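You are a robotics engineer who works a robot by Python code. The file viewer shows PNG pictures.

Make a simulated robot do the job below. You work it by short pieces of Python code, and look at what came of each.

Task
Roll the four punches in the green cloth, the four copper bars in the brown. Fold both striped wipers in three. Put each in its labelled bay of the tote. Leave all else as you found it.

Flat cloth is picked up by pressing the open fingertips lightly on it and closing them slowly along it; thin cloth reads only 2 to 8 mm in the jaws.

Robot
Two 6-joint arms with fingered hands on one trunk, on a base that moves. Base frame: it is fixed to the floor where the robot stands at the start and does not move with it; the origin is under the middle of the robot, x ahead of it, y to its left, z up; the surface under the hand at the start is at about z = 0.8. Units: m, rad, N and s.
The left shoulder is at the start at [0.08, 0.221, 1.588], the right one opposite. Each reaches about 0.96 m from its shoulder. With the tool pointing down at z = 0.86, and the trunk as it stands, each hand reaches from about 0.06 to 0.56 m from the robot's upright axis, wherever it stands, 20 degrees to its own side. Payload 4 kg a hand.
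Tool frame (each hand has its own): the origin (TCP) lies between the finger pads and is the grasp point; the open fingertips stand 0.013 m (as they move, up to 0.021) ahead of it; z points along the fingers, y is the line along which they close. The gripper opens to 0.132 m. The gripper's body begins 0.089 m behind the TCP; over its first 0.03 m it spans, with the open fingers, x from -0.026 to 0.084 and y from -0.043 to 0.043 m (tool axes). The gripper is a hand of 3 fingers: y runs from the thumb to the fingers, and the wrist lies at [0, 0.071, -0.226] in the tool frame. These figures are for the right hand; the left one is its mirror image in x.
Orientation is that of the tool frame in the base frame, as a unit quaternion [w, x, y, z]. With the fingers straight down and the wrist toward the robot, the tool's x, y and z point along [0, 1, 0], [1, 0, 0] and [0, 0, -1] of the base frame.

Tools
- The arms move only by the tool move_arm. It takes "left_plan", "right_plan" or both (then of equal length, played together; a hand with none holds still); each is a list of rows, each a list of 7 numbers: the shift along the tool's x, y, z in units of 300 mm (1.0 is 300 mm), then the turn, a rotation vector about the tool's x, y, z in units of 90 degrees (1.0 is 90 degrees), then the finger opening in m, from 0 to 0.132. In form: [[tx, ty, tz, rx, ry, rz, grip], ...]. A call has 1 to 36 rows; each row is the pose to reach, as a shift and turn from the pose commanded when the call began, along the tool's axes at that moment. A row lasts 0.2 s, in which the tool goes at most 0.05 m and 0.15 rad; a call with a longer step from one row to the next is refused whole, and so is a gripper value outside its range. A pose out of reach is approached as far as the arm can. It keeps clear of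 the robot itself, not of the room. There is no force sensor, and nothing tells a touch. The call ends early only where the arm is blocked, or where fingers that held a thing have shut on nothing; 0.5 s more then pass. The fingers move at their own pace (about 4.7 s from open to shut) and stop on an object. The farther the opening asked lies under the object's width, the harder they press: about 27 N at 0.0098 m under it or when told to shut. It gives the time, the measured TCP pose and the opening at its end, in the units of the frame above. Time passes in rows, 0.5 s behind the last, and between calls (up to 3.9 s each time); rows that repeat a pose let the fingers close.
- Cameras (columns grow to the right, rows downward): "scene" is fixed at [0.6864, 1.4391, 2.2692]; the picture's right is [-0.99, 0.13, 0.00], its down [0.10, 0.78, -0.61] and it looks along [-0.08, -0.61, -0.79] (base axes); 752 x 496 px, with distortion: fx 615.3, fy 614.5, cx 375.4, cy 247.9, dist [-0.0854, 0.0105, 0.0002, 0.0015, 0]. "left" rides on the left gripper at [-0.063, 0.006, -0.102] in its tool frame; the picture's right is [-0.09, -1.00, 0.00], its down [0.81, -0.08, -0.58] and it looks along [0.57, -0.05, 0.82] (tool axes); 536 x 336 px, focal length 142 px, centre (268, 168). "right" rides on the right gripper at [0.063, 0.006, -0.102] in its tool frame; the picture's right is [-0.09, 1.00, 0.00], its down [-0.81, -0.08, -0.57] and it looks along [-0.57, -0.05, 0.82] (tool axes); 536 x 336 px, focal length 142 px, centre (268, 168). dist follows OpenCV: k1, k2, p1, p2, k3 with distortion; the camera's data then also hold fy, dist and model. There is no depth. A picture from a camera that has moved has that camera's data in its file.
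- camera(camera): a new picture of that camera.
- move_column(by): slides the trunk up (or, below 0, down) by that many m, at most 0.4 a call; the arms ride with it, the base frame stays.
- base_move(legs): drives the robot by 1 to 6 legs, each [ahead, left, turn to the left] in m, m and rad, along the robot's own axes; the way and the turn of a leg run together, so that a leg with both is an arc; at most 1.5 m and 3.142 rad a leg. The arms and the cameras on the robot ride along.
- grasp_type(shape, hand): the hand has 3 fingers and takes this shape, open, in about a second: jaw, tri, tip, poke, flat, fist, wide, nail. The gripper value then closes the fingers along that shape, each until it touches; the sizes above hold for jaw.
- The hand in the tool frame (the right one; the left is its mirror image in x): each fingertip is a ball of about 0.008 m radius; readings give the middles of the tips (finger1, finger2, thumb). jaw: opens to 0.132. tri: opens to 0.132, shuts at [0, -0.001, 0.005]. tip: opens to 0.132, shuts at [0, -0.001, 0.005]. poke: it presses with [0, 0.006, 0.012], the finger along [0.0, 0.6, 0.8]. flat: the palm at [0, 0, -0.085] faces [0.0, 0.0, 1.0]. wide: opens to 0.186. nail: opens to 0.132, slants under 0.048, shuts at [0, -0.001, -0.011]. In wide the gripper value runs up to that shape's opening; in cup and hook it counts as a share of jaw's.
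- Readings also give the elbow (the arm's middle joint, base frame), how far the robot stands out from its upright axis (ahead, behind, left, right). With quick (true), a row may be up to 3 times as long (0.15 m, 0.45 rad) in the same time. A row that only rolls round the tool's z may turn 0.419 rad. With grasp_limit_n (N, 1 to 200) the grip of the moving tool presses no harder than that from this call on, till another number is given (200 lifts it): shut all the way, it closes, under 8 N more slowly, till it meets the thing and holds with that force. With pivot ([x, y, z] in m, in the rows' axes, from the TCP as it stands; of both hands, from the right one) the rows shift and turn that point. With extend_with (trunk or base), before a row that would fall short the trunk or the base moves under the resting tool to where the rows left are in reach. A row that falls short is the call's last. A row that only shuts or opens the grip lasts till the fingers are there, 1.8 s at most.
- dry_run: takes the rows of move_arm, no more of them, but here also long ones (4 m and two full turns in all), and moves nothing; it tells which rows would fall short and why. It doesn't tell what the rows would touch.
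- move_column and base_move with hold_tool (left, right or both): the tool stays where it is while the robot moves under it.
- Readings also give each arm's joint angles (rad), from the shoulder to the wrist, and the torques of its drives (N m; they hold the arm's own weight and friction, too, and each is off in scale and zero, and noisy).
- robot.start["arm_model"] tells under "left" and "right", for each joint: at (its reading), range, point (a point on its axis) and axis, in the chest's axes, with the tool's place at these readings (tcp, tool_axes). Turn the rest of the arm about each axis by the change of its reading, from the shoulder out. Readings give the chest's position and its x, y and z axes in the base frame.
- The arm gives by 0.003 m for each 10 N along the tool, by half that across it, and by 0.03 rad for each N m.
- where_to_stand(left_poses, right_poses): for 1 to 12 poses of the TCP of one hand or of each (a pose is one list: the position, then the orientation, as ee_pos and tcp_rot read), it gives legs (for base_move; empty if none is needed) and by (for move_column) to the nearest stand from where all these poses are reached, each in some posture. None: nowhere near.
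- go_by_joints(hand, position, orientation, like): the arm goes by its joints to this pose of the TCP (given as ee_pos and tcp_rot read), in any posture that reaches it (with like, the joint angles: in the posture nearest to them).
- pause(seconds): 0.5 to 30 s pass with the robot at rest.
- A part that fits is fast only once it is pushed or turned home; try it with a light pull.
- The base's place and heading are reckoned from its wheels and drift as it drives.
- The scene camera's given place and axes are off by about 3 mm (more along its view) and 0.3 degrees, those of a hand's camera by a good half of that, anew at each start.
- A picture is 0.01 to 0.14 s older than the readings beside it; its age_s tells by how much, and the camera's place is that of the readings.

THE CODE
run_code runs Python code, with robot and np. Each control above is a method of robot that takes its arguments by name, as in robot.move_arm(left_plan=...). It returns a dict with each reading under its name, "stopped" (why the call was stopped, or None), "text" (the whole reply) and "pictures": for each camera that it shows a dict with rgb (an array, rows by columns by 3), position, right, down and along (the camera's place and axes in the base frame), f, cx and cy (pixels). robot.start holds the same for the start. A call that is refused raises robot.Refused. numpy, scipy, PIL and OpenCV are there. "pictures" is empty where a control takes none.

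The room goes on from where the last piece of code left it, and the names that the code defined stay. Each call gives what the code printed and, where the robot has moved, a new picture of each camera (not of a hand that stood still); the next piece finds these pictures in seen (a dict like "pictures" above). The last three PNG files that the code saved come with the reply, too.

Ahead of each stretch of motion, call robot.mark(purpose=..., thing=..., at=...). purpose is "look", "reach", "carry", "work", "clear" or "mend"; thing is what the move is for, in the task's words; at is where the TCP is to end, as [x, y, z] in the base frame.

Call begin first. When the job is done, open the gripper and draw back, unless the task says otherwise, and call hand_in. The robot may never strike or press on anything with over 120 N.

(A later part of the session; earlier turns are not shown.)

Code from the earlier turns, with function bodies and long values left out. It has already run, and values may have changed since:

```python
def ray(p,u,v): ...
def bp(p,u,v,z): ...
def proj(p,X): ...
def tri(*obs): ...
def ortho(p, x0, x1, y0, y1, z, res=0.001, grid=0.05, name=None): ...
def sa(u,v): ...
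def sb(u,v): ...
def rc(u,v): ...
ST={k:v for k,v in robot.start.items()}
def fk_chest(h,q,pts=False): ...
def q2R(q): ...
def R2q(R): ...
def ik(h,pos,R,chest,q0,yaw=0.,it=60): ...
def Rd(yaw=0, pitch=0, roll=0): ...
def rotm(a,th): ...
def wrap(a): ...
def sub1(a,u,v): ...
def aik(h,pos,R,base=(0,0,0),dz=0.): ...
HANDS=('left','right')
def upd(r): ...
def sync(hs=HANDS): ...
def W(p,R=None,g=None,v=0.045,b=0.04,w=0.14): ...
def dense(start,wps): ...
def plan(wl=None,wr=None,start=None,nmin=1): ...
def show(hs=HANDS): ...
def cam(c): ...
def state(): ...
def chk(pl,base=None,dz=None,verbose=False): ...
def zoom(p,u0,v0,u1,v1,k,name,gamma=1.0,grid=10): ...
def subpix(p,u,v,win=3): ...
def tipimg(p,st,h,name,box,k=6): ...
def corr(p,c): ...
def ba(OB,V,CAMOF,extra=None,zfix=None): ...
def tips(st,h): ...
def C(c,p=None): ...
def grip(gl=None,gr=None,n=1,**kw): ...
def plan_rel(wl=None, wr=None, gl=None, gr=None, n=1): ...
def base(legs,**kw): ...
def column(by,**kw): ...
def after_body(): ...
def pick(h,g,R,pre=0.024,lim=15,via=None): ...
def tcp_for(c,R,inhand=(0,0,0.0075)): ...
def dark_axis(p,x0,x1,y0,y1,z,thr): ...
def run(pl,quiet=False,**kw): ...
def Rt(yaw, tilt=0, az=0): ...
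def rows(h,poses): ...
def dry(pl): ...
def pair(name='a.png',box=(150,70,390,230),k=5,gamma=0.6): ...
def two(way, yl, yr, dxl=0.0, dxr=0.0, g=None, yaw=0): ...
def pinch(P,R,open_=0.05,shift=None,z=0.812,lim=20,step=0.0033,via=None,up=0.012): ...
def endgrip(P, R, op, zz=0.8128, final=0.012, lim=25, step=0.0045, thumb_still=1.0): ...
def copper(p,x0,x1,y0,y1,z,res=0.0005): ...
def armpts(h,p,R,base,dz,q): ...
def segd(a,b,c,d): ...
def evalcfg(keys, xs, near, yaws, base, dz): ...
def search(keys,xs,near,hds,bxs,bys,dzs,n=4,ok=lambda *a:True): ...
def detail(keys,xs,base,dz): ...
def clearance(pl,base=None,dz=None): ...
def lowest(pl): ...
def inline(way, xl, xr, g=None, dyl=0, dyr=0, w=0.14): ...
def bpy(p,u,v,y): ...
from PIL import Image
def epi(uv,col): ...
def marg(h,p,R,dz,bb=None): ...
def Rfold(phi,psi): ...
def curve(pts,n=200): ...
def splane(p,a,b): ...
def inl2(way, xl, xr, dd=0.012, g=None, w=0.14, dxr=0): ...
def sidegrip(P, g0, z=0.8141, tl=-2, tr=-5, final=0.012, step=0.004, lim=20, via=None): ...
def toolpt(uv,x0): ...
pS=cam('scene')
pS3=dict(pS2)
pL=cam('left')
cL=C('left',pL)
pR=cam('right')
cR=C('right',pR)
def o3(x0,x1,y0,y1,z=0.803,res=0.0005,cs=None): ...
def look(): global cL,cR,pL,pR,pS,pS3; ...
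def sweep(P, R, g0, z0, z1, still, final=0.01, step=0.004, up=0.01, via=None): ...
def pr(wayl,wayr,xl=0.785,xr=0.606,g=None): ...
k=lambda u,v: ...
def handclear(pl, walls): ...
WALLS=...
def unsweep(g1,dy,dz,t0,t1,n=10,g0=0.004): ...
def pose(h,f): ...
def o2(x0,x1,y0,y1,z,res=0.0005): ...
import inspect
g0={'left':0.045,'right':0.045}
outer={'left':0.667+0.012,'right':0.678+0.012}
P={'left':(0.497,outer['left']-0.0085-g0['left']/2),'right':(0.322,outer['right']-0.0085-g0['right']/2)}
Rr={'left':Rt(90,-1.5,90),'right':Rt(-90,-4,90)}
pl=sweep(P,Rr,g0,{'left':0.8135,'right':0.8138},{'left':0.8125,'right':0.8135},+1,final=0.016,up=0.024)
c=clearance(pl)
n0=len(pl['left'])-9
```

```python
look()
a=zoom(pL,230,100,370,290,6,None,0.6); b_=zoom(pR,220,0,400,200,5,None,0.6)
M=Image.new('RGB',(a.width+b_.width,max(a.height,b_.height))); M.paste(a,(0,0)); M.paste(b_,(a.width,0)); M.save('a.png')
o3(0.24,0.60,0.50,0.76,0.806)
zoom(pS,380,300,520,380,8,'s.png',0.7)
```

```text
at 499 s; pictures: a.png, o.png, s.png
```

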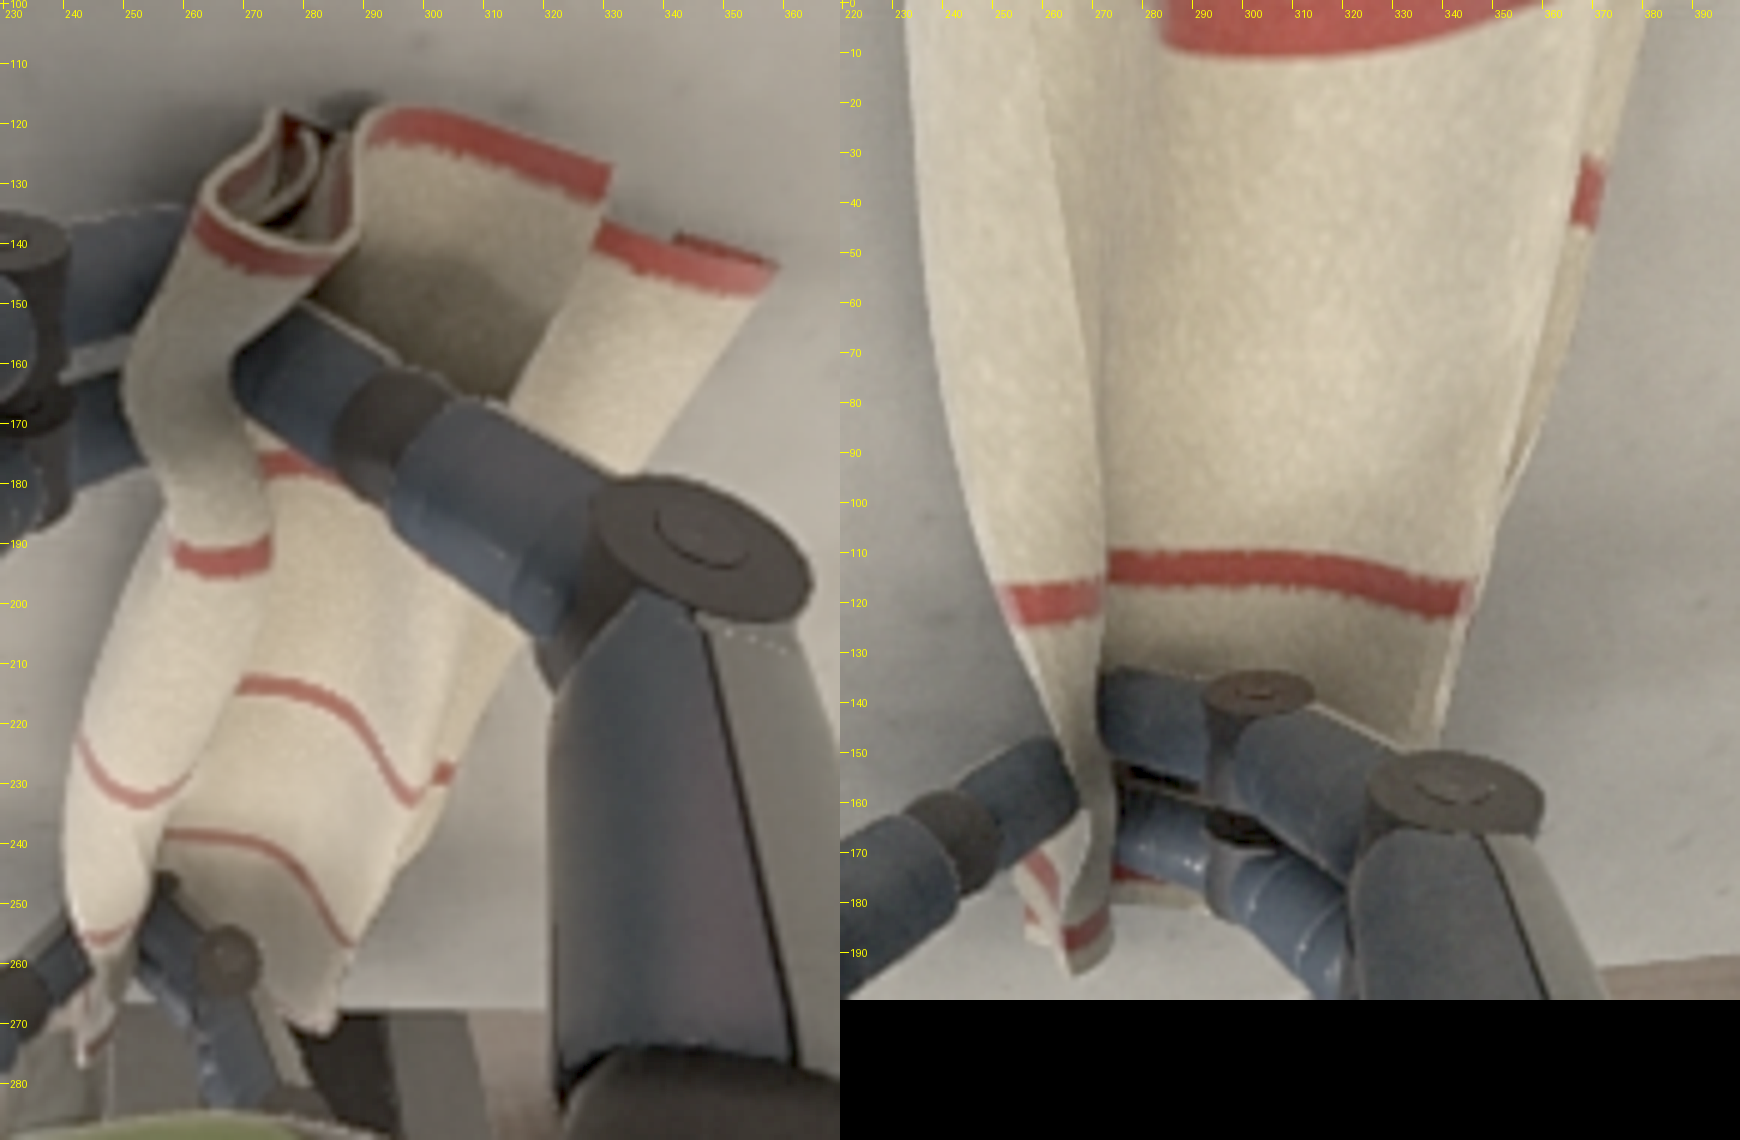

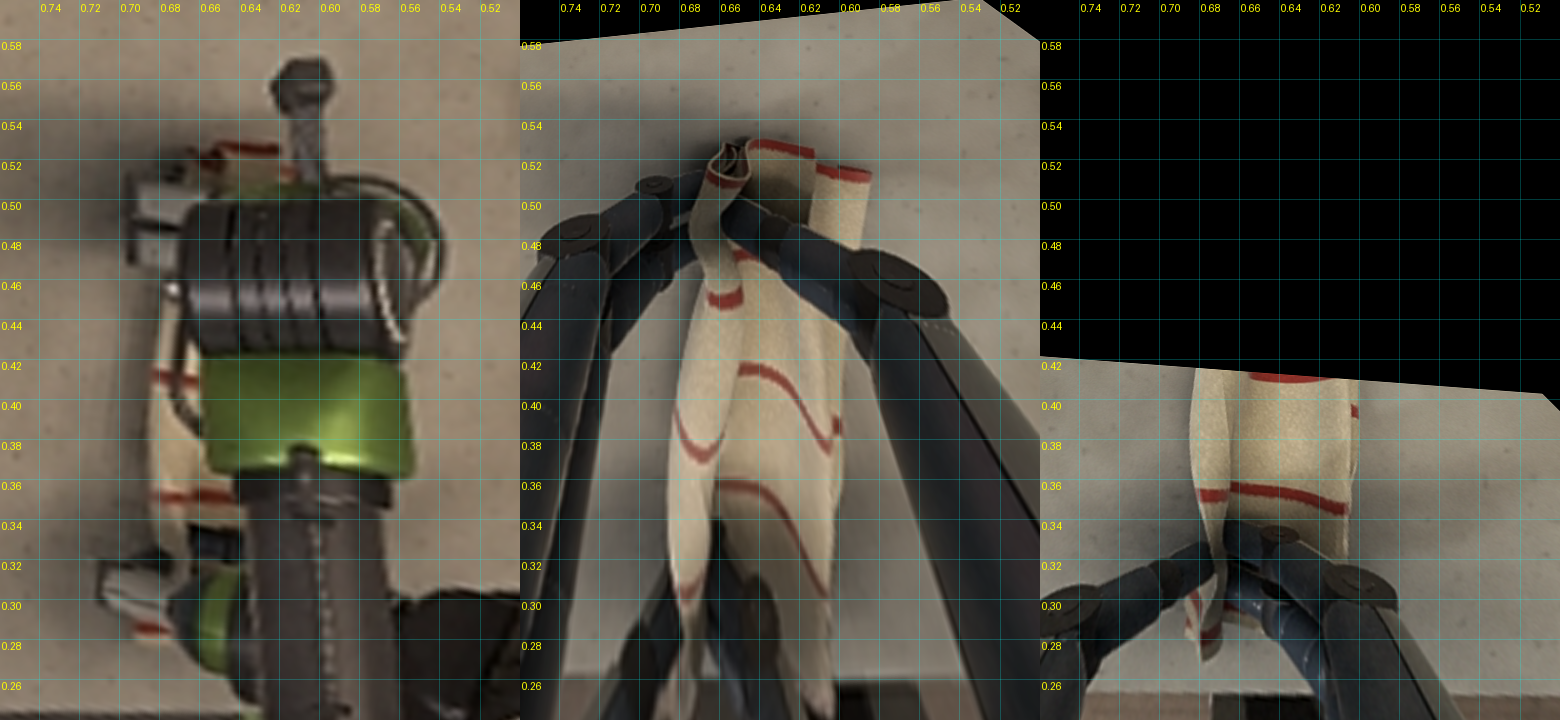

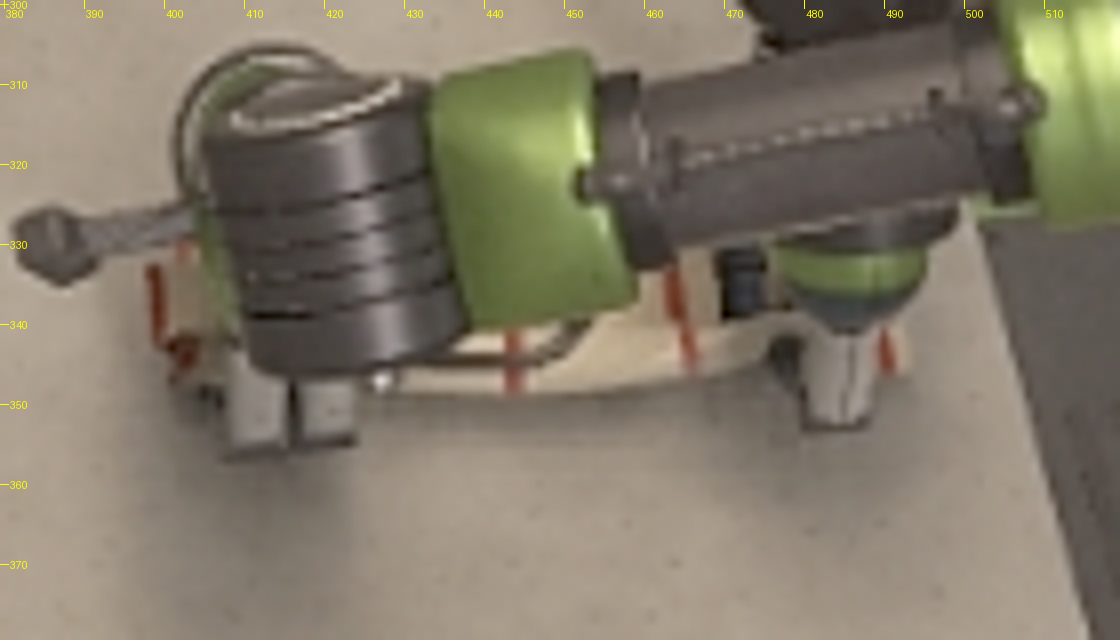

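```python
wl=[W([0.497,0.660,0.826],Rt(90,-1.5,90),v=0.01,b=0.01),W([0.499,0.645,0.865],None,v=0.02,b=0.02),W([0.505,0.615,0.925],Rt(90,-3,90),v=0.025)]
wr=[W([0.322,0.671,0.827],Rt(-90,-4,90),v=0.01,b=0.01),W([0.324,0.653,0.866],None,v=0.02,b=0.02),W([0.330,0.617,0.926],Rt(-90,3,90),v=0.025)]
pl=plan(wl,wr); chk(pl); c=clearance(pl); print(dry(pl))
robot.mark(purpose='carry',thing='cream striped wiper (folded in three)',at=[0.505,0.615,0.925])
if min(c)>0.025:
    run(pl,grasp_limit_n=15)
    look()
    a=zoom(pL,200,60,380,300,4,None,0.6); b_=zoom(pR,200,0,380,240,4,None,0.6)
    M=Image.new('RGB',(a.width+b_.width,max(a.height,b_.height))); M.paste(a,(0,0)); M.paste(b_,(a.width,0)); M.save('a.png')
    zoom(pS,380,280,520,360,8,'s.png',0.7)
```

```text
left N 7 min margin 0.51 at 6 max joint step 0.07 end q [-0.19  0.26  0.    1.37  0.74 -1.49  1.74]
right N 7 min margin 0.72 at 6 max joint step 0.10 end q [-0.58 -0.09  0.    1.79  0.63 -1.28  2.11]
arm-arm clearance min 0.039 at 0
dry 7 ['every row is in reach']
True
rows 7
left pos [0.5046, 0.6134, 0.9255] err mm [-0.4 -1.6  0.5] rot err [0.3 0.2 0.1] grip 0.0096 q [-0.176, 0.253, 0.0, 1.384, 0.737, -1.504, 1.744] tips [[-0.0118, 0.0108, 0.0042], [0.0119, 0.0086, 0.0037], [-0.0005, -0.0065, 0.0013]] tq [0.47, 12.82, -0.59, 5.97, 0.45, 0.1, 0.1]
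right pos [0.3299, 0.6164, 0.9264] err mm [-0.1 -0.6  0.4] rot err [-0.  -0.1 -0. ] grip 0.0099 q [-0.6, -0.08, 0.0, 1.787, 0.623, -1.278, 2.124] tips [[0.0121, 0.01, 0.0038], [-0.0122, 0.0093, 0.0035], [0.0001, -0.0076, 0.0014]] tq [1.03, 8.22, -3.05, 6.67, -0.03, 0.17, -0.1]
t 501.2 base [-0.0426, 0.5579, 0.009] chest [-0.0401, 0.5539, 1.5171] stopped None
at 501 s; pictures: scene, right, left, a.png, s.png
```

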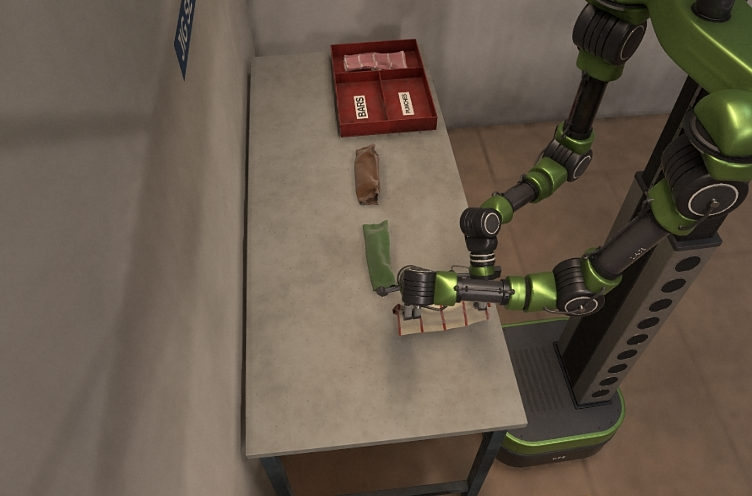

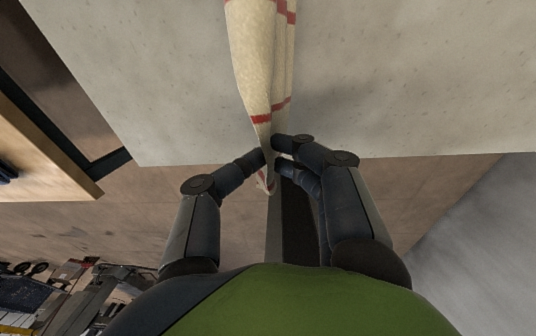

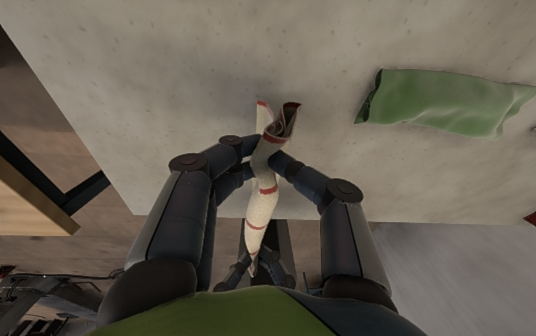

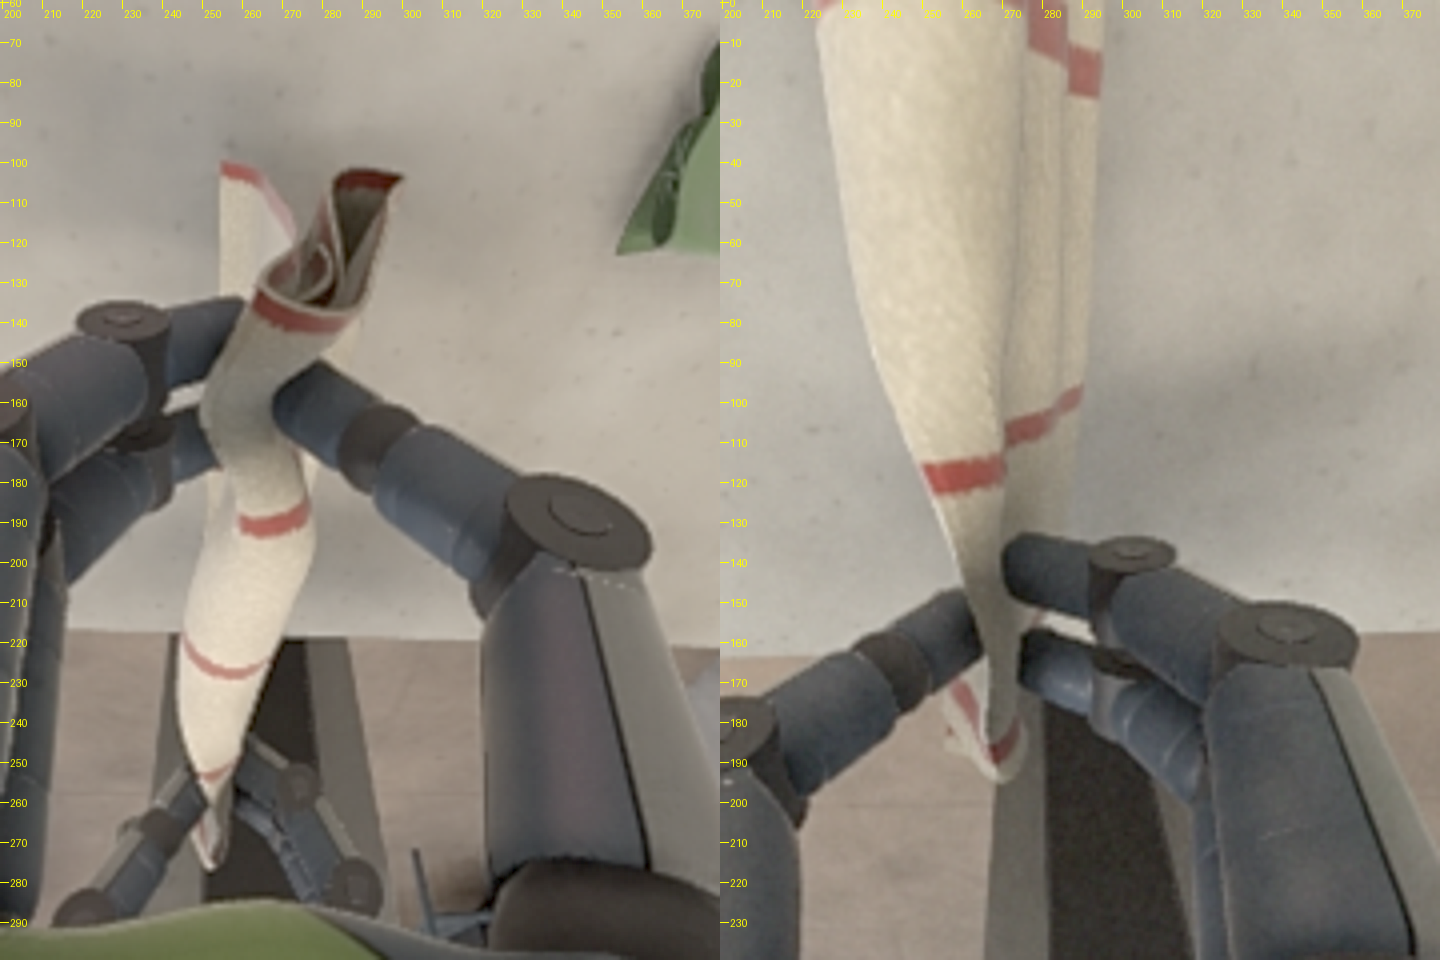

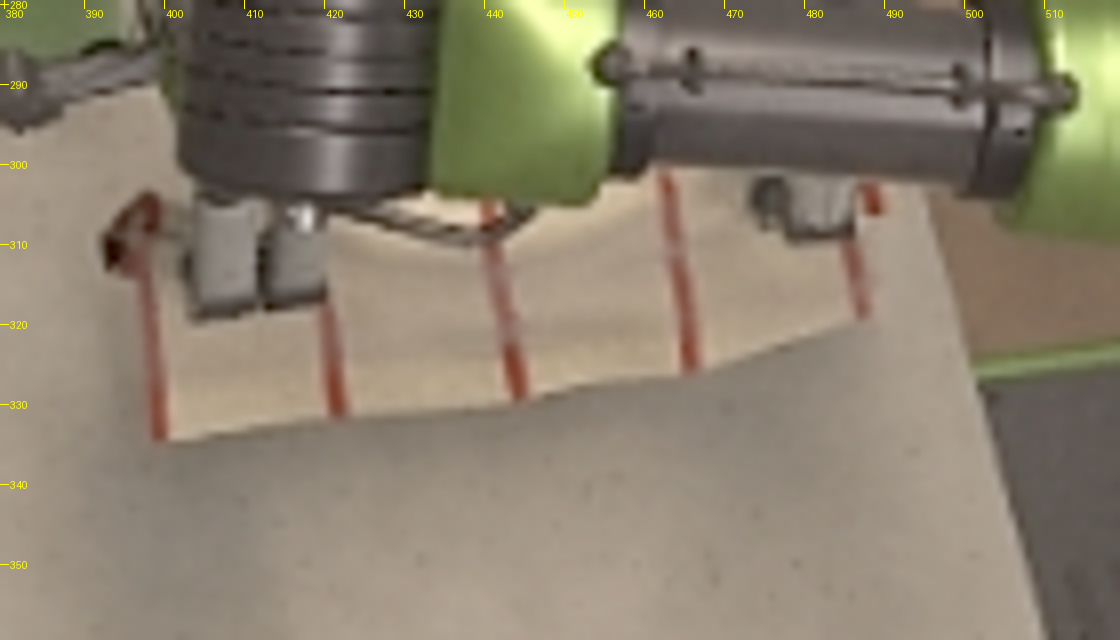

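```python
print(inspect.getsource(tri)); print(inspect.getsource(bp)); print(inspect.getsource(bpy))
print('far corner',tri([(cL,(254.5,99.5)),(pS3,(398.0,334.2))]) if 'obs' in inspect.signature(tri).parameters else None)
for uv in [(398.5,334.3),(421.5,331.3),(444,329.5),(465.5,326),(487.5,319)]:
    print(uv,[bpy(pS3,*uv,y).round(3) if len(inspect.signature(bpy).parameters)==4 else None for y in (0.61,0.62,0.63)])
```

```text
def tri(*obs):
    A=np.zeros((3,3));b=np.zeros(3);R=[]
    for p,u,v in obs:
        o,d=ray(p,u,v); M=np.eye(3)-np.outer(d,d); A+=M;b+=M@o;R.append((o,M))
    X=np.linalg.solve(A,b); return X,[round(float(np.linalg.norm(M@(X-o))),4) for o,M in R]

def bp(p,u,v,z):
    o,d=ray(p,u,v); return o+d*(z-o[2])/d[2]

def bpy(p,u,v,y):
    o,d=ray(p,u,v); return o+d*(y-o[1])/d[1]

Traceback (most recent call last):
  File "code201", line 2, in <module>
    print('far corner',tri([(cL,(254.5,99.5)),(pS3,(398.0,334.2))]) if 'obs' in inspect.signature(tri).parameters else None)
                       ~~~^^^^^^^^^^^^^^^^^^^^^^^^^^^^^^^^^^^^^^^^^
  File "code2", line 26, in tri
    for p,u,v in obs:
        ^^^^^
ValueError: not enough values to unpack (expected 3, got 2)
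at 501 s; pictures: none, as the robot has not moved
```

```python
print('far corner',tri((cL,254.5,99.5),(pS3,398.0,334.2)))
for uv in [(398.5,334.3),(421.5,331.3),(444,329.5),(465.5,326),(487.5,319)]:
    print(uv,[bpy(pS3,*uv,y).round(3) for y in (0.61,0.62,0.63)])
def bpx(p,u,v,x):
    o,d=ray(p,u,v); return o+d*(x-o[0])/d[0]
for uv in [(254.5,99.5),(264,103),(273,116),(299,104),(283,104),(262,133),(287,136),(275,138)]:
    print(uv,[bpx(cL,*uv,x).round(3) for x in (0.535,0.54,0.545)])
zoom(pL,240,90,310,150,14,'a.png',0.6)
```

```text
far corner (array([0.5279, 0.6283, 0.8123]), [0.0004, 0.0004])
(398.5, 334.3) [array([0.523, 0.61 , 0.779]), array([0.525, 0.62 , 0.796]), array([0.527, 0.63 , 0.814])]
(421.5, 331.3) [array([0.459, 0.61 , 0.781]), array([0.462, 0.62 , 0.799]), array([0.465, 0.63 , 0.817])]
(444, 329.5) [array([0.395, 0.61 , 0.777]), array([0.399, 0.62 , 0.795]), array([0.402, 0.63 , 0.813])]
(465.5, 326) [array([0.335, 0.61 , 0.784]), array([0.339, 0.62 , 0.801]), array([0.344, 0.63 , 0.819])]
(487.5, 319) [array([0.276, 0.61 , 0.809]), array([0.281, 0.62 , 0.826]), array([0.286, 0.63 , 0.844])]
(254.5, 99.5) [array([0.535, 0.627, 0.854]), array([0.54 , 0.627, 0.882]), array([0.545, 0.626, 0.91 ])]
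(264, 103) [array([0.535, 0.617, 0.868]), array([0.54 , 0.618, 0.894]), array([0.545, 0.619, 0.919])]
(273, 116) [array([0.535, 0.611, 0.913]), array([0.54 , 0.613, 0.931]), array([0.545, 0.615, 0.95 ])]
(299, 104) [array([0.535, 0.577, 0.855]), array([0.54 , 0.585, 0.883]), array([0.545, 0.592, 0.911])]
(283, 104) [array([0.535, 0.597, 0.863]), array([0.54 , 0.601, 0.89 ]), array([0.545, 0.606, 0.916])]
(262, 133) [array([0.535, 0.62 , 0.949]), array([0.54 , 0.621, 0.961]), array([0.545, 0.621, 0.974])]
(287, 136) [array([0.535, 0.606, 0.951]), array([0.54 , 0.609, 0.963]), array([0.545, 0.612, 0.975])]
(275, 138) [array([0.535, 0.613, 0.955]), array([0.54 , 0.615, 0.966]), array([0.545, 0.617, 0.978])]
at 501 s; pictures: a.png
```

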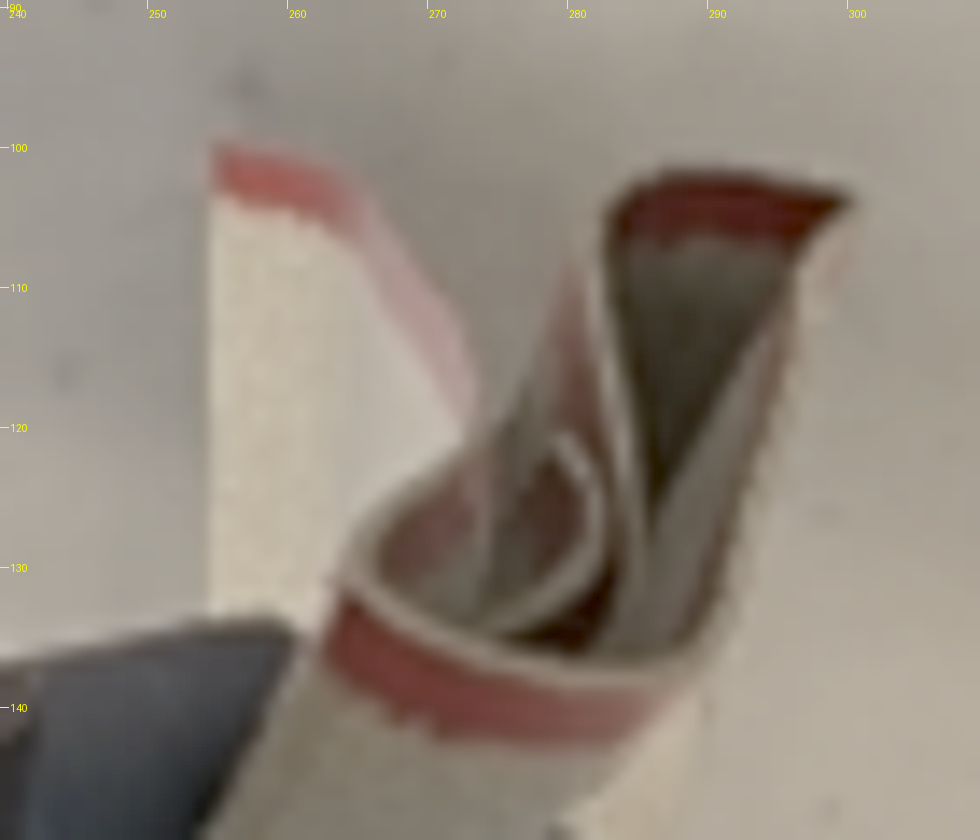

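```python
XL,XR=0.527,0.352
def laypath(y0=-0.636,y1=-0.552,zt=0.995,tl=-25,tr=-22,dyr=0.0,z1=0.846):
    wl=[W([XL,y0,0.945],Rt(90,-3,90),v=0.03,b=0.015),W([XL,y0+0.024,0.914],Rt(90,-6,90),v=0.018,b=0.015),W([XL,y1,z1],Rt(90,tl,90),v=0.018)]
    wr=[W([XR,y0,0.935],Rt(-90,3,90),v=0.03,b=0.015),W([XR,y0+0.022,0.904],Rt(-90,0,90),v=0.018,b=0.015),W([XR,y1+dyr,z1],Rt(-90,tr,90),v=0.018)]
    return wl,wr
import io,contextlib
for bx in (-0.042,-0.02):
  for by in (-0.66,-0.62,-0.58,-0.54):
    st={'left':[np.array([XL,-0.63,0.995]),Rt(90,-4,90),0.],'right':[np.array([XR,-0.63,0.995]),Rt(-90,6,90),0.]}
    pl=plan(*laypath(),start=st)
    print(bx,by); chk(pl,base=(bx,by,0.009)); c=clearance(pl,base=(bx,by,0.009))
print(handclear(pl,WALLS))
pl2={h:[[pl[h][-1][0],pl[h][-1][1],g] for g in (0.01,0.03,0.04)] for h in HANDS}; print(handclear(pl2,WALLS))
```

```text
-0.042 -0.66
left N 10 min margin 0.45 at 0 max joint step 0.14 end q [ 0.08  0.45  0.    0.7   1.14 -1.47  1.15]
right N 10 min margin 0.55 at 0 max joint step 0.13 end q [-0.83  0.26  0.    1.18  0.22 -1.21  2.35]
arm-arm clearance min 0.036 at 9
-0.042 -0.62
left N 10 min margin 0.51 at 0 max joint step 0.12 end q [ 0.    0.44  0.    0.71  1.16 -1.41  1.18]
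right N 10 min margin 0.49 at 0 max joint step 0.11 end q [-0.77  0.17  0.    1.3   0.23 -1.25  2.3 ]
arm-arm clearance min 0.041 at 8
-0.042 -0.58
left N 10 min margin 0.58 at 0 max joint step 0.12 end q [-0.08  0.44  0.    0.71  1.19 -1.34  1.21]
right N 10 min margin 0.41 at 0 max joint step 0.10 end q [-0.7   0.09  0.    1.4   0.25 -1.29  2.23]
arm-arm clearance min 0.041 at 8
-0.042 -0.54
left N 10 min margin 0.63 at 9 max joint step 0.12 end q [-0.16  0.47  0.    0.67  1.22 -1.26  1.22]
right N 10 min margin 0.33 at 0 max joint step 0.09 end q [-0.62  0.03  0.    1.48  0.26 -1.32  2.16]
arm-arm clearance min 0.041 at 8
-0.02 -0.66
left N 10 min margin 0.44 at 0 max joint step 0.12 end q [ 0.09  0.35  0.    0.85  1.13 -1.5   1.2 ]
right N 10 min margin 0.57 at 0 max joint step 0.13 end q [-0.87  0.21  0.    1.24  0.21 -1.22  2.4 ]
arm-arm clearance min 0.032 at 9
-0.02 -0.62
left N 10 min margin 0.50 at 0 max joint step 0.11 end q [ 0.    0.35  0.    0.86  1.16 -1.43  1.24]
right N 10 min margin 0.50 at 0 max joint step 0.11 end q [-0.8   0.13  0.    1.35  0.23 -1.26  2.34]
arm-arm clearance min 0.041 at 8
-0.02 -0.58
left N 10 min margin 0.56 at 0 max joint step 0.11 end q [-0.08  0.35  0.    0.86  1.18 -1.36  1.26]
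right N 10 min margin 0.43 at 0 max joint step 0.10 end q [-0.74  0.05  0.    1.45  0.24 -1.29  2.27]
arm-arm clearance min 0.041 at 8
-0.02 -0.54
left N 10 min margin 0.63 at 0 max joint step 0.12 end q [-0.17  0.37  0.    0.83  1.21 -1.28  1.28]
right N 10 min margin 0.34 at 0 max joint step 0.10 end q [-0.66 -0.02  0.    1.53  0.25 -1.32  2.19]
arm-arm clearance min 0.041 at 8
[('left', (0.004, 9, 1, -0.4895)), ('right', (0.009, 9, 1, -0.4895))]
[('left', (-0.007, 2, 1, -0.4895)), ('right', (-0.0025, 2, 1, -0.4895))]
at 501 s; pictures: none, as the robot has not moved
```

```python
wl=[W([0.517,0.540,0.995],Rt(90,-4,90),v=0.03)]
wr=[W([0.342,0.540,0.993],Rt(-90,6,90),v=0.03)]
pl=plan(wl,wr); chk(pl); c=clearance(pl); ok=dry(pl)
robot.mark(purpose='carry',thing='cream striped wiper (folded in three)',at=[0.527,-0.62,0.995])
if ok and min(c)>0.025:
    run(pl,grasp_limit_n=15)
    print(ST['left_grip_width'],ST['right_grip_width'])
    if min(ST['left_grip_width'],ST['right_grip_width'])>0.005:
        base([[0,-1.158,0]])
    look(); o3(0.22,0.66,-0.72,-0.44,0.85)
    zoom(pS,320,0,460,110,8,'s.png',0.7)
```

```text
left N 5 min margin 0.49 at 4 max joint step 0.05 end q [-0.32  0.34  0.    1.45  0.72 -1.52  1.95]
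right N 5 min margin 0.45 at 4 max joint step 0.07 end q [-0.33 -0.15  0.    2.03  0.74 -1.55  2.03]
arm-arm clearance min 0.043 at 0
dry 5 ['every row is in reach']
rows 5
left pos [0.517, 0.5389, 0.9952] err mm [ 0.  -1.1  0.2] rot err [-0.   0.   0.2] grip 0.0096 q [-0.309, 0.339, 0.0, 1.461, 0.724, -1.529, 1.948] tips [[-0.0118, 0.0108, 0.0042], [0.0119, 0.0086, 0.0037], [-0.0007, -0.0082, 0.0008]] tq [0.58, 14.62, -0.65, 6.1, 0.56, 0.22, 0.07]
right pos [0.3416, 0.539, 0.9927] err mm [-0.4 -1.  -0.3] rot err [-0.2 -0.1 -0. ] grip 0.0099 q [-0.351, -0.143, 0.0, 2.03, 0.737, -1.546, 2.04] tips [[0.0121, 0.01, 0.0038], [-0.0122, 0.0093, 0.0035], [0.0001, -0.0076, 0.0014]] tq [1.27, 6.46, -3.05, 6.57, 0.13, 0.15, -0.12]
t 503.7 base [-0.0426, 0.5579, 0.009] chest [-0.0401, 0.5534, 1.5171] stopped None
0.0096 0.0099
stopped None
left pos [0.5225, -0.6319, 0.9952] err mm [0. 0. 0.] rot err [0. 0. 0.] grip 0.0096 q [-0.309, 0.339, 0.0, 1.461, 0.724, -1.529, 1.948] tips [[-0.0118, 0.0108, 0.0042], [0.0119, 0.0086, 0.0037], [-0.0007, -0.0082, 0.0008]] tq [0.29, 14.83, -0.59, 6.43, 0.47, 0.27, 0.0]
right pos [0.3471, -0.6318, 0.9927] err mm [0. 0. 0.] rot err [0. 0. 0.] grip 0.0099 q [-0.351, -0.143, 0.0, 2.03, 0.737, -1.546, 2.04] tips [[0.0121, 0.01, 0.0038], [-0.0122, 0.0093, 0.0035], [0.0001, -0.0076, 0.0014]] tq [1.35, 6.28, -3.02, 6.45, 0.08, 0.08, -0.08]
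t 510.1 base [-0.0374, -0.6169, 0.004] chest [-0.0346, -0.6169, 1.5171] stopped None
at 510 s; pictures: scene, right, left, o.png, s.png
```

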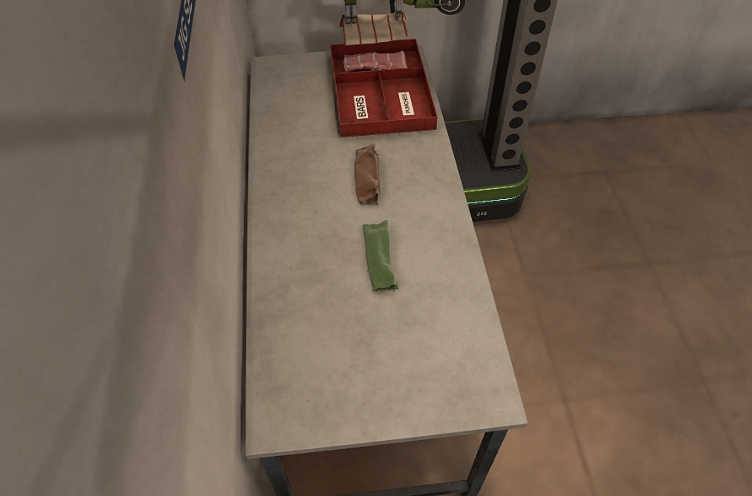

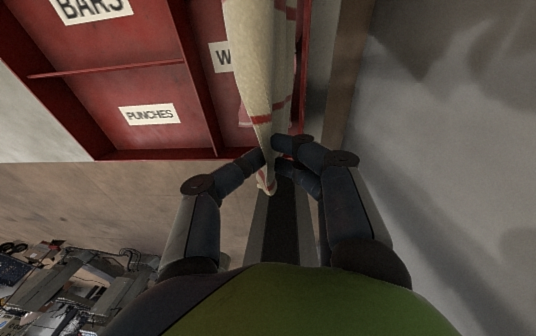

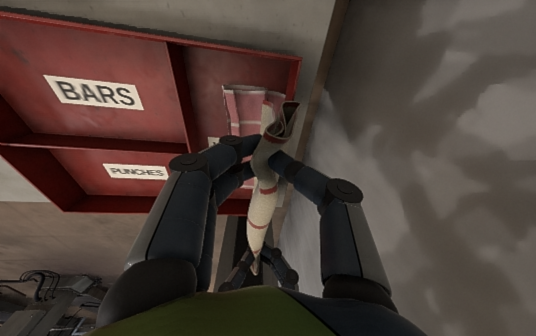

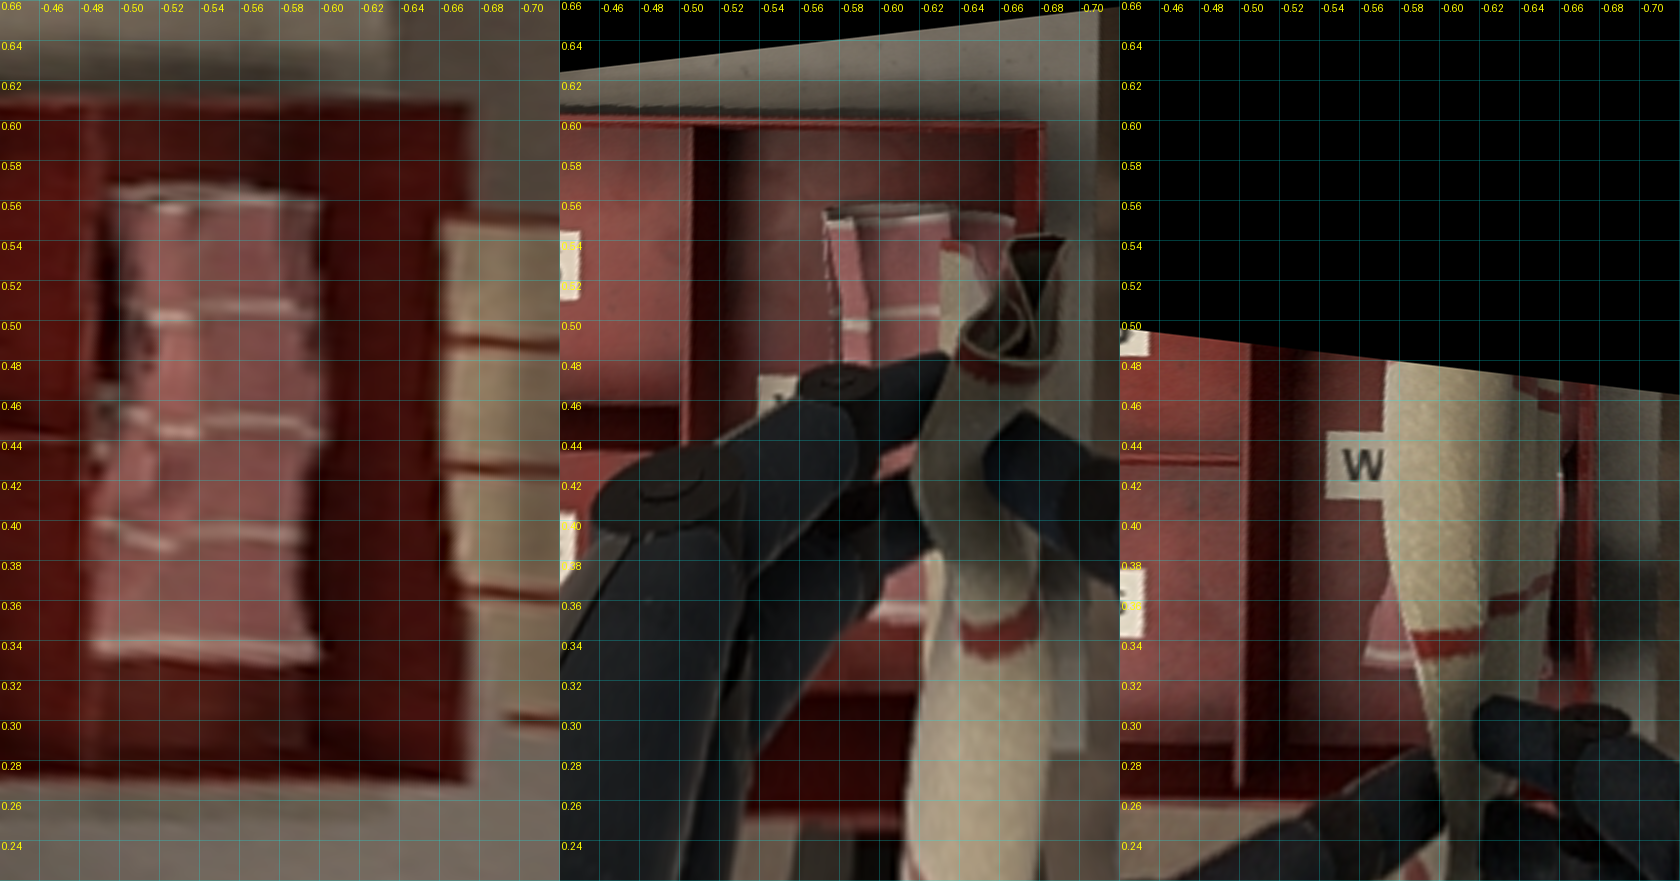

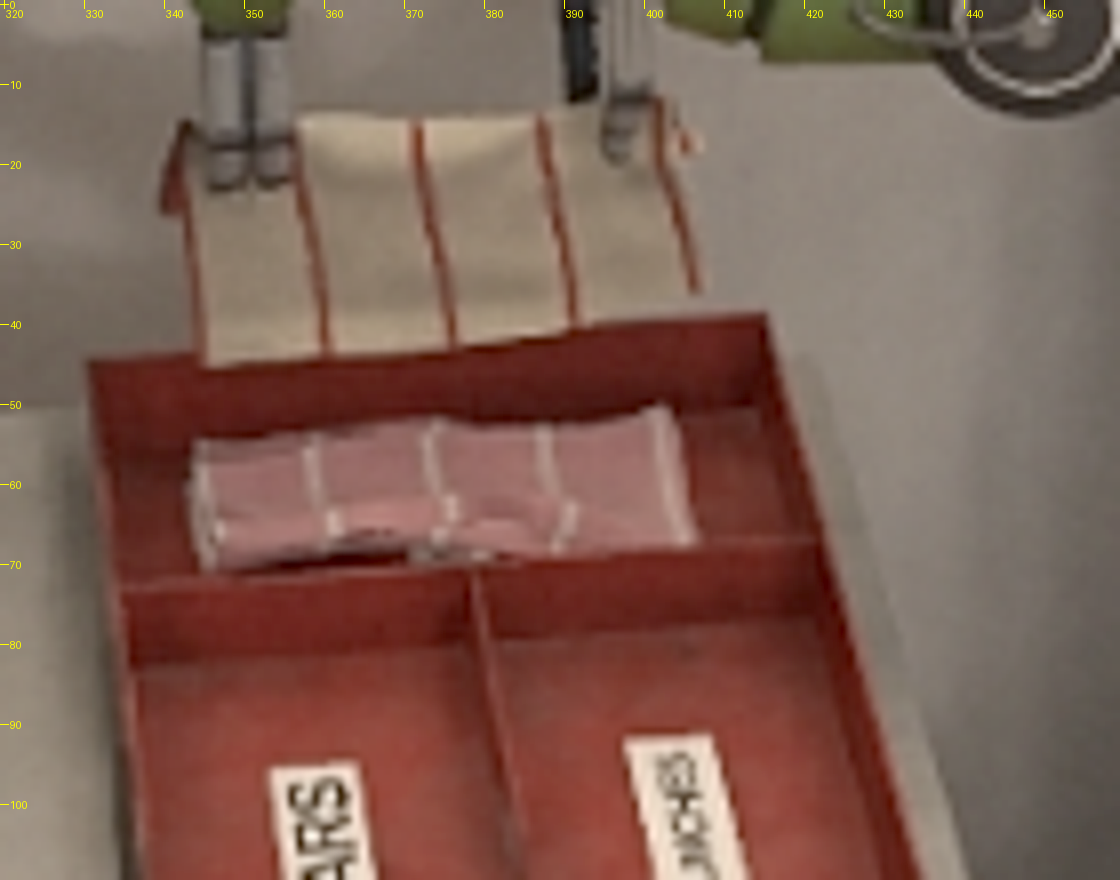

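```python
ims=[ortho(c,0.24,0.62,-0.70,-0.16,z,res=0.0007,grid=0.02) for z in (0.85,0.86) for c in (cL,cR)]
w_,h_=ims[0].size
M=Image.new('RGB',(w_*2,h_*2))
for i,im in enumerate(ims): M.paste(Image.fromarray((255*(np.array(im)/255.)**0.7).astype(np.uint8)),((i%2)*w_,(i//2)*h_))
M.save('o.png')
o2(0.28,0.60,-0.70,-0.48,0.815,res=0.0004); 
import shutil; shutil.copy('o.png','b.png'); M.save('o.png')
```

```text
at 510 s; pictures: b.png, o.png
```

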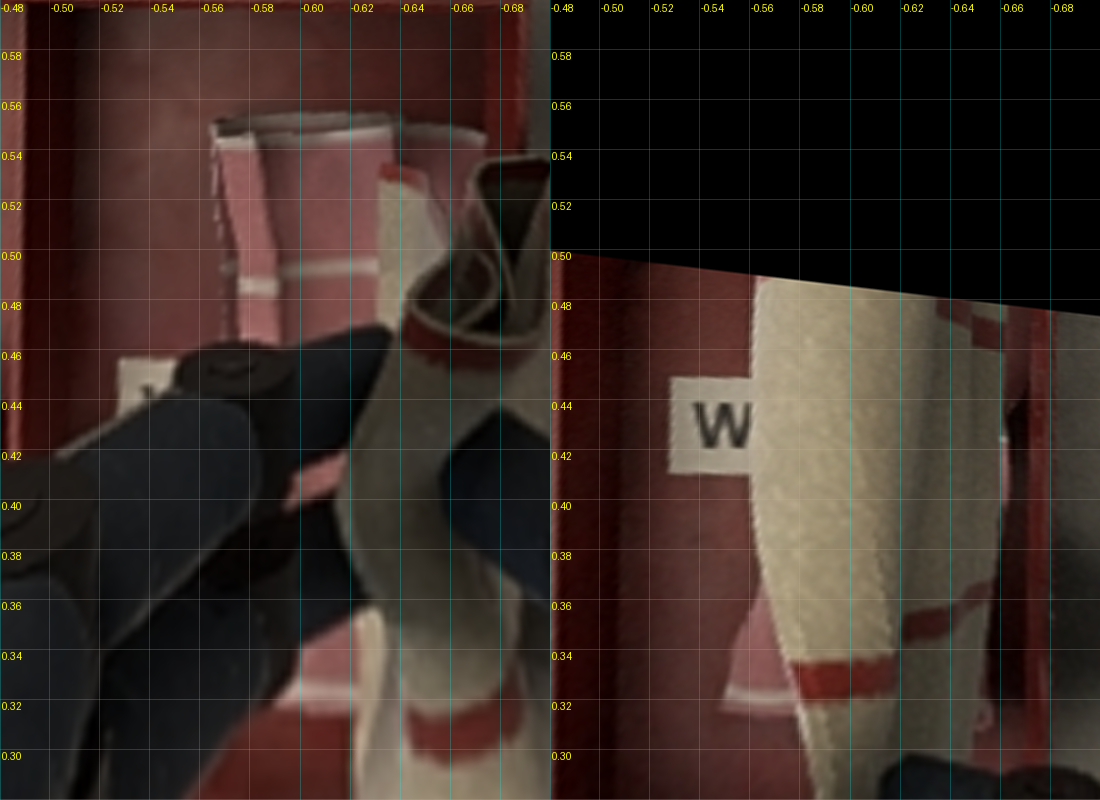

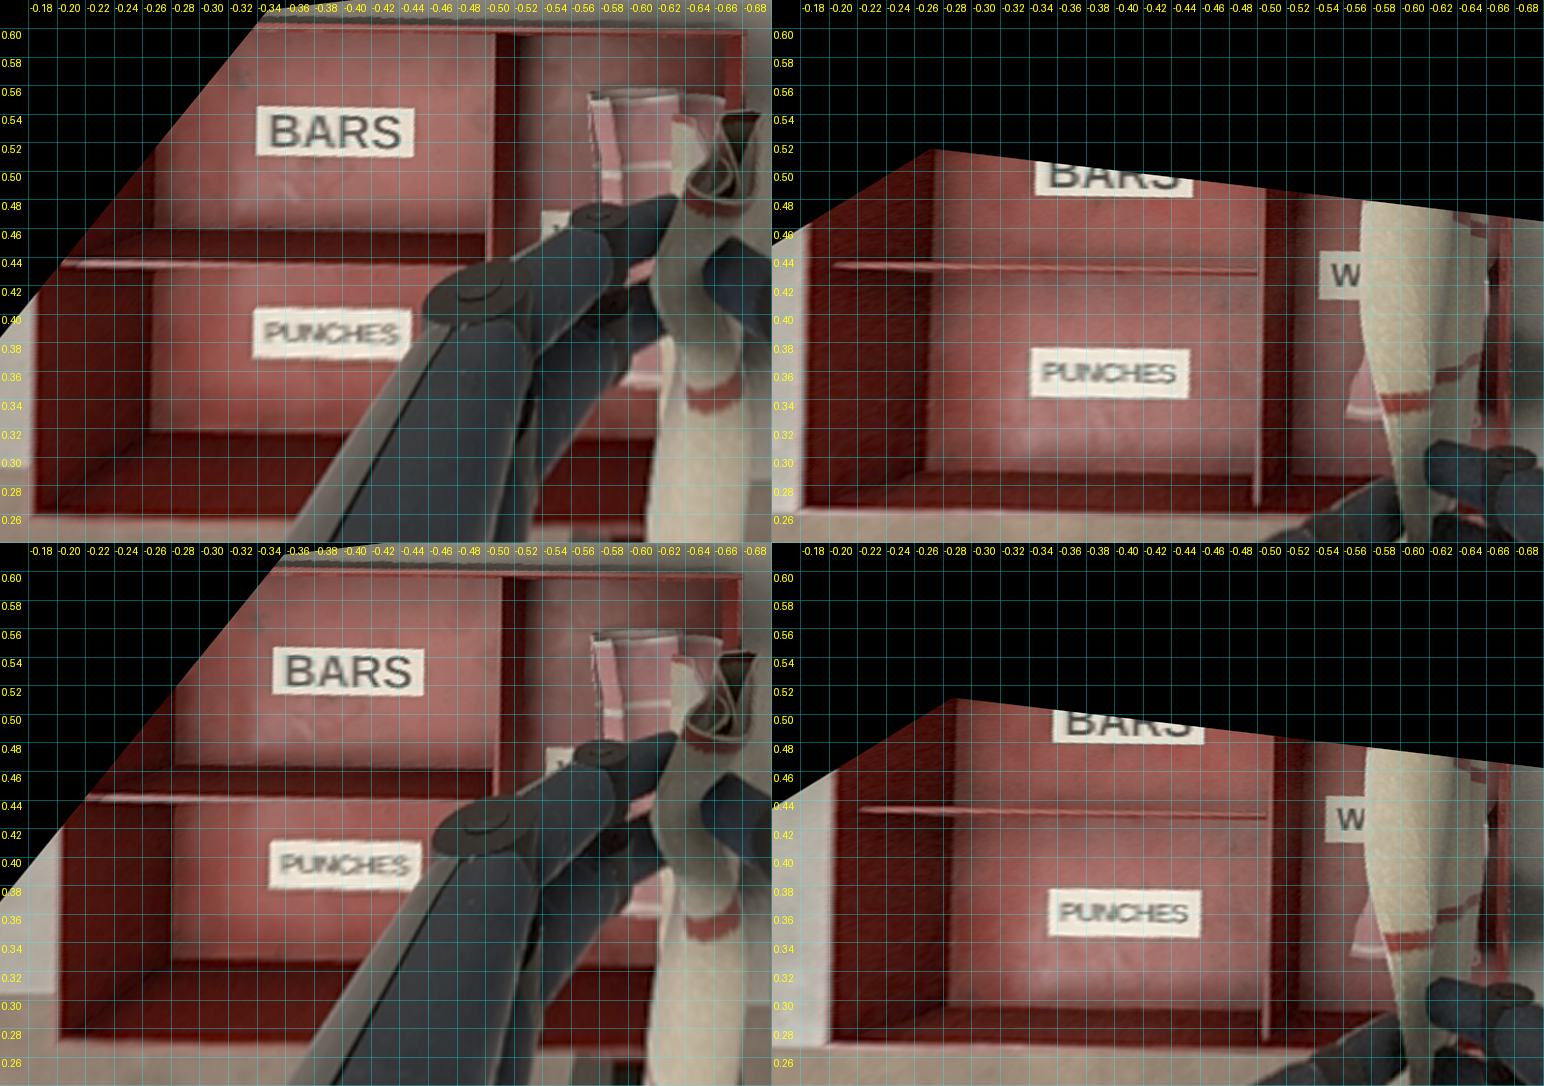

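```python
WALLS=[(1,-0.5035,0.85,0.26,0.60),(1,-0.676,0.86,0.26,0.60),(1,-0.201,0.86,0.26,0.60),(0,0.265,0.86,-0.677,-0.2),(0,0.599,0.86,-0.677,-0.2),(0,0.434,0.85,-0.503,-0.2)]
XL,XR=0.521,0.345
wl=[W([XL,-0.668,0.945],Rt(90,-8,90),v=0.025,b=0.012),W([XL,-0.645,0.919],Rt(90,-10,90),v=0.016,b=0.015),W([XL,-0.61,0.885],Rt(90,-15,90),v=0.016,b=0.015),W([XL,-0.574,0.848],Rt(90,-23,90),v=0.016)]
wr=[W([XR,-0.665,0.940],Rt(-90,-3,90),v=0.025,b=0.012),W([XR,-0.642,0.913],Rt(-90,-7,90),v=0.016,b=0.015),W([XR,-0.607,0.880],Rt(-90,-13,90),v=0.016,b=0.015),W([XR,-0.571,0.846],Rt(-90,-22,90),v=0.016)]
pl=plan(wl,wr); chk(pl); c=clearance(pl); ok=dry(pl)
print(handclear(pl,WALLS))
for g in (0.01,0.03,0.04): print(g,handclear({h:[[pl[h][-1][0],pl[h][-1][1],g]] for h in HANDS},WALLS))
for q,r in zip(pl['left'],pl['right']): print(q[0].round(3),r[0].round(3))
```

```text
left N 12 min margin 0.52 at 0 max joint step 0.08 end q [-0.06  0.37  0.    0.85  1.14 -1.37  1.28]
right N 12 min margin 0.46 at 0 max joint step 0.08 end q [-0.75  0.1   0.    1.39  0.24 -1.28  2.29]
arm-arm clearance min 0.041 at 11
dry 12 ['every row is in reach']
[('left', (0.0123, 11, 1, -0.5035)), ('right', (0.0118, 11, 1, -0.5035))]
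0.01 [('left', (0.0097, 0, 1, -0.5035)), ('right', (0.0092, 0, 1, -0.5035))]
0.03 [('left', (0.0046, 0, 1, -0.5035)), ('right', (0.0042, 0, 1, -0.5035))]
0.04 [('left', (0.0021, 0, 1, -0.5035)), ('right', (0.0012, 0, 1, -0.5035))]
[ 0.522 -0.641  0.983] [ 0.347 -0.64   0.98 ]
[ 0.522 -0.655  0.964] [ 0.346 -0.652  0.96 ]
[ 0.521 -0.664  0.945] [ 0.345 -0.661  0.941]
[ 0.521 -0.657  0.932] [ 0.345 -0.655  0.928]
[ 0.521 -0.647  0.921] [ 0.345 -0.645  0.917]
[ 0.521 -0.636  0.91 ] [ 0.345 -0.634  0.906]
[ 0.521 -0.625  0.9  ] [ 0.345 -0.623  0.895]
[ 0.521 -0.614  0.889] [ 0.345 -0.612  0.885]
[ 0.521 -0.603  0.878] [ 0.345 -0.601  0.875]
[ 0.521 -0.593  0.867] [ 0.345 -0.59   0.864]
[ 0.521 -0.582  0.856] [ 0.345 -0.579  0.854]
[ 0.521 -0.574  0.848] [ 0.345 -0.571  0.846]
at 510 s; pictures: scene
```

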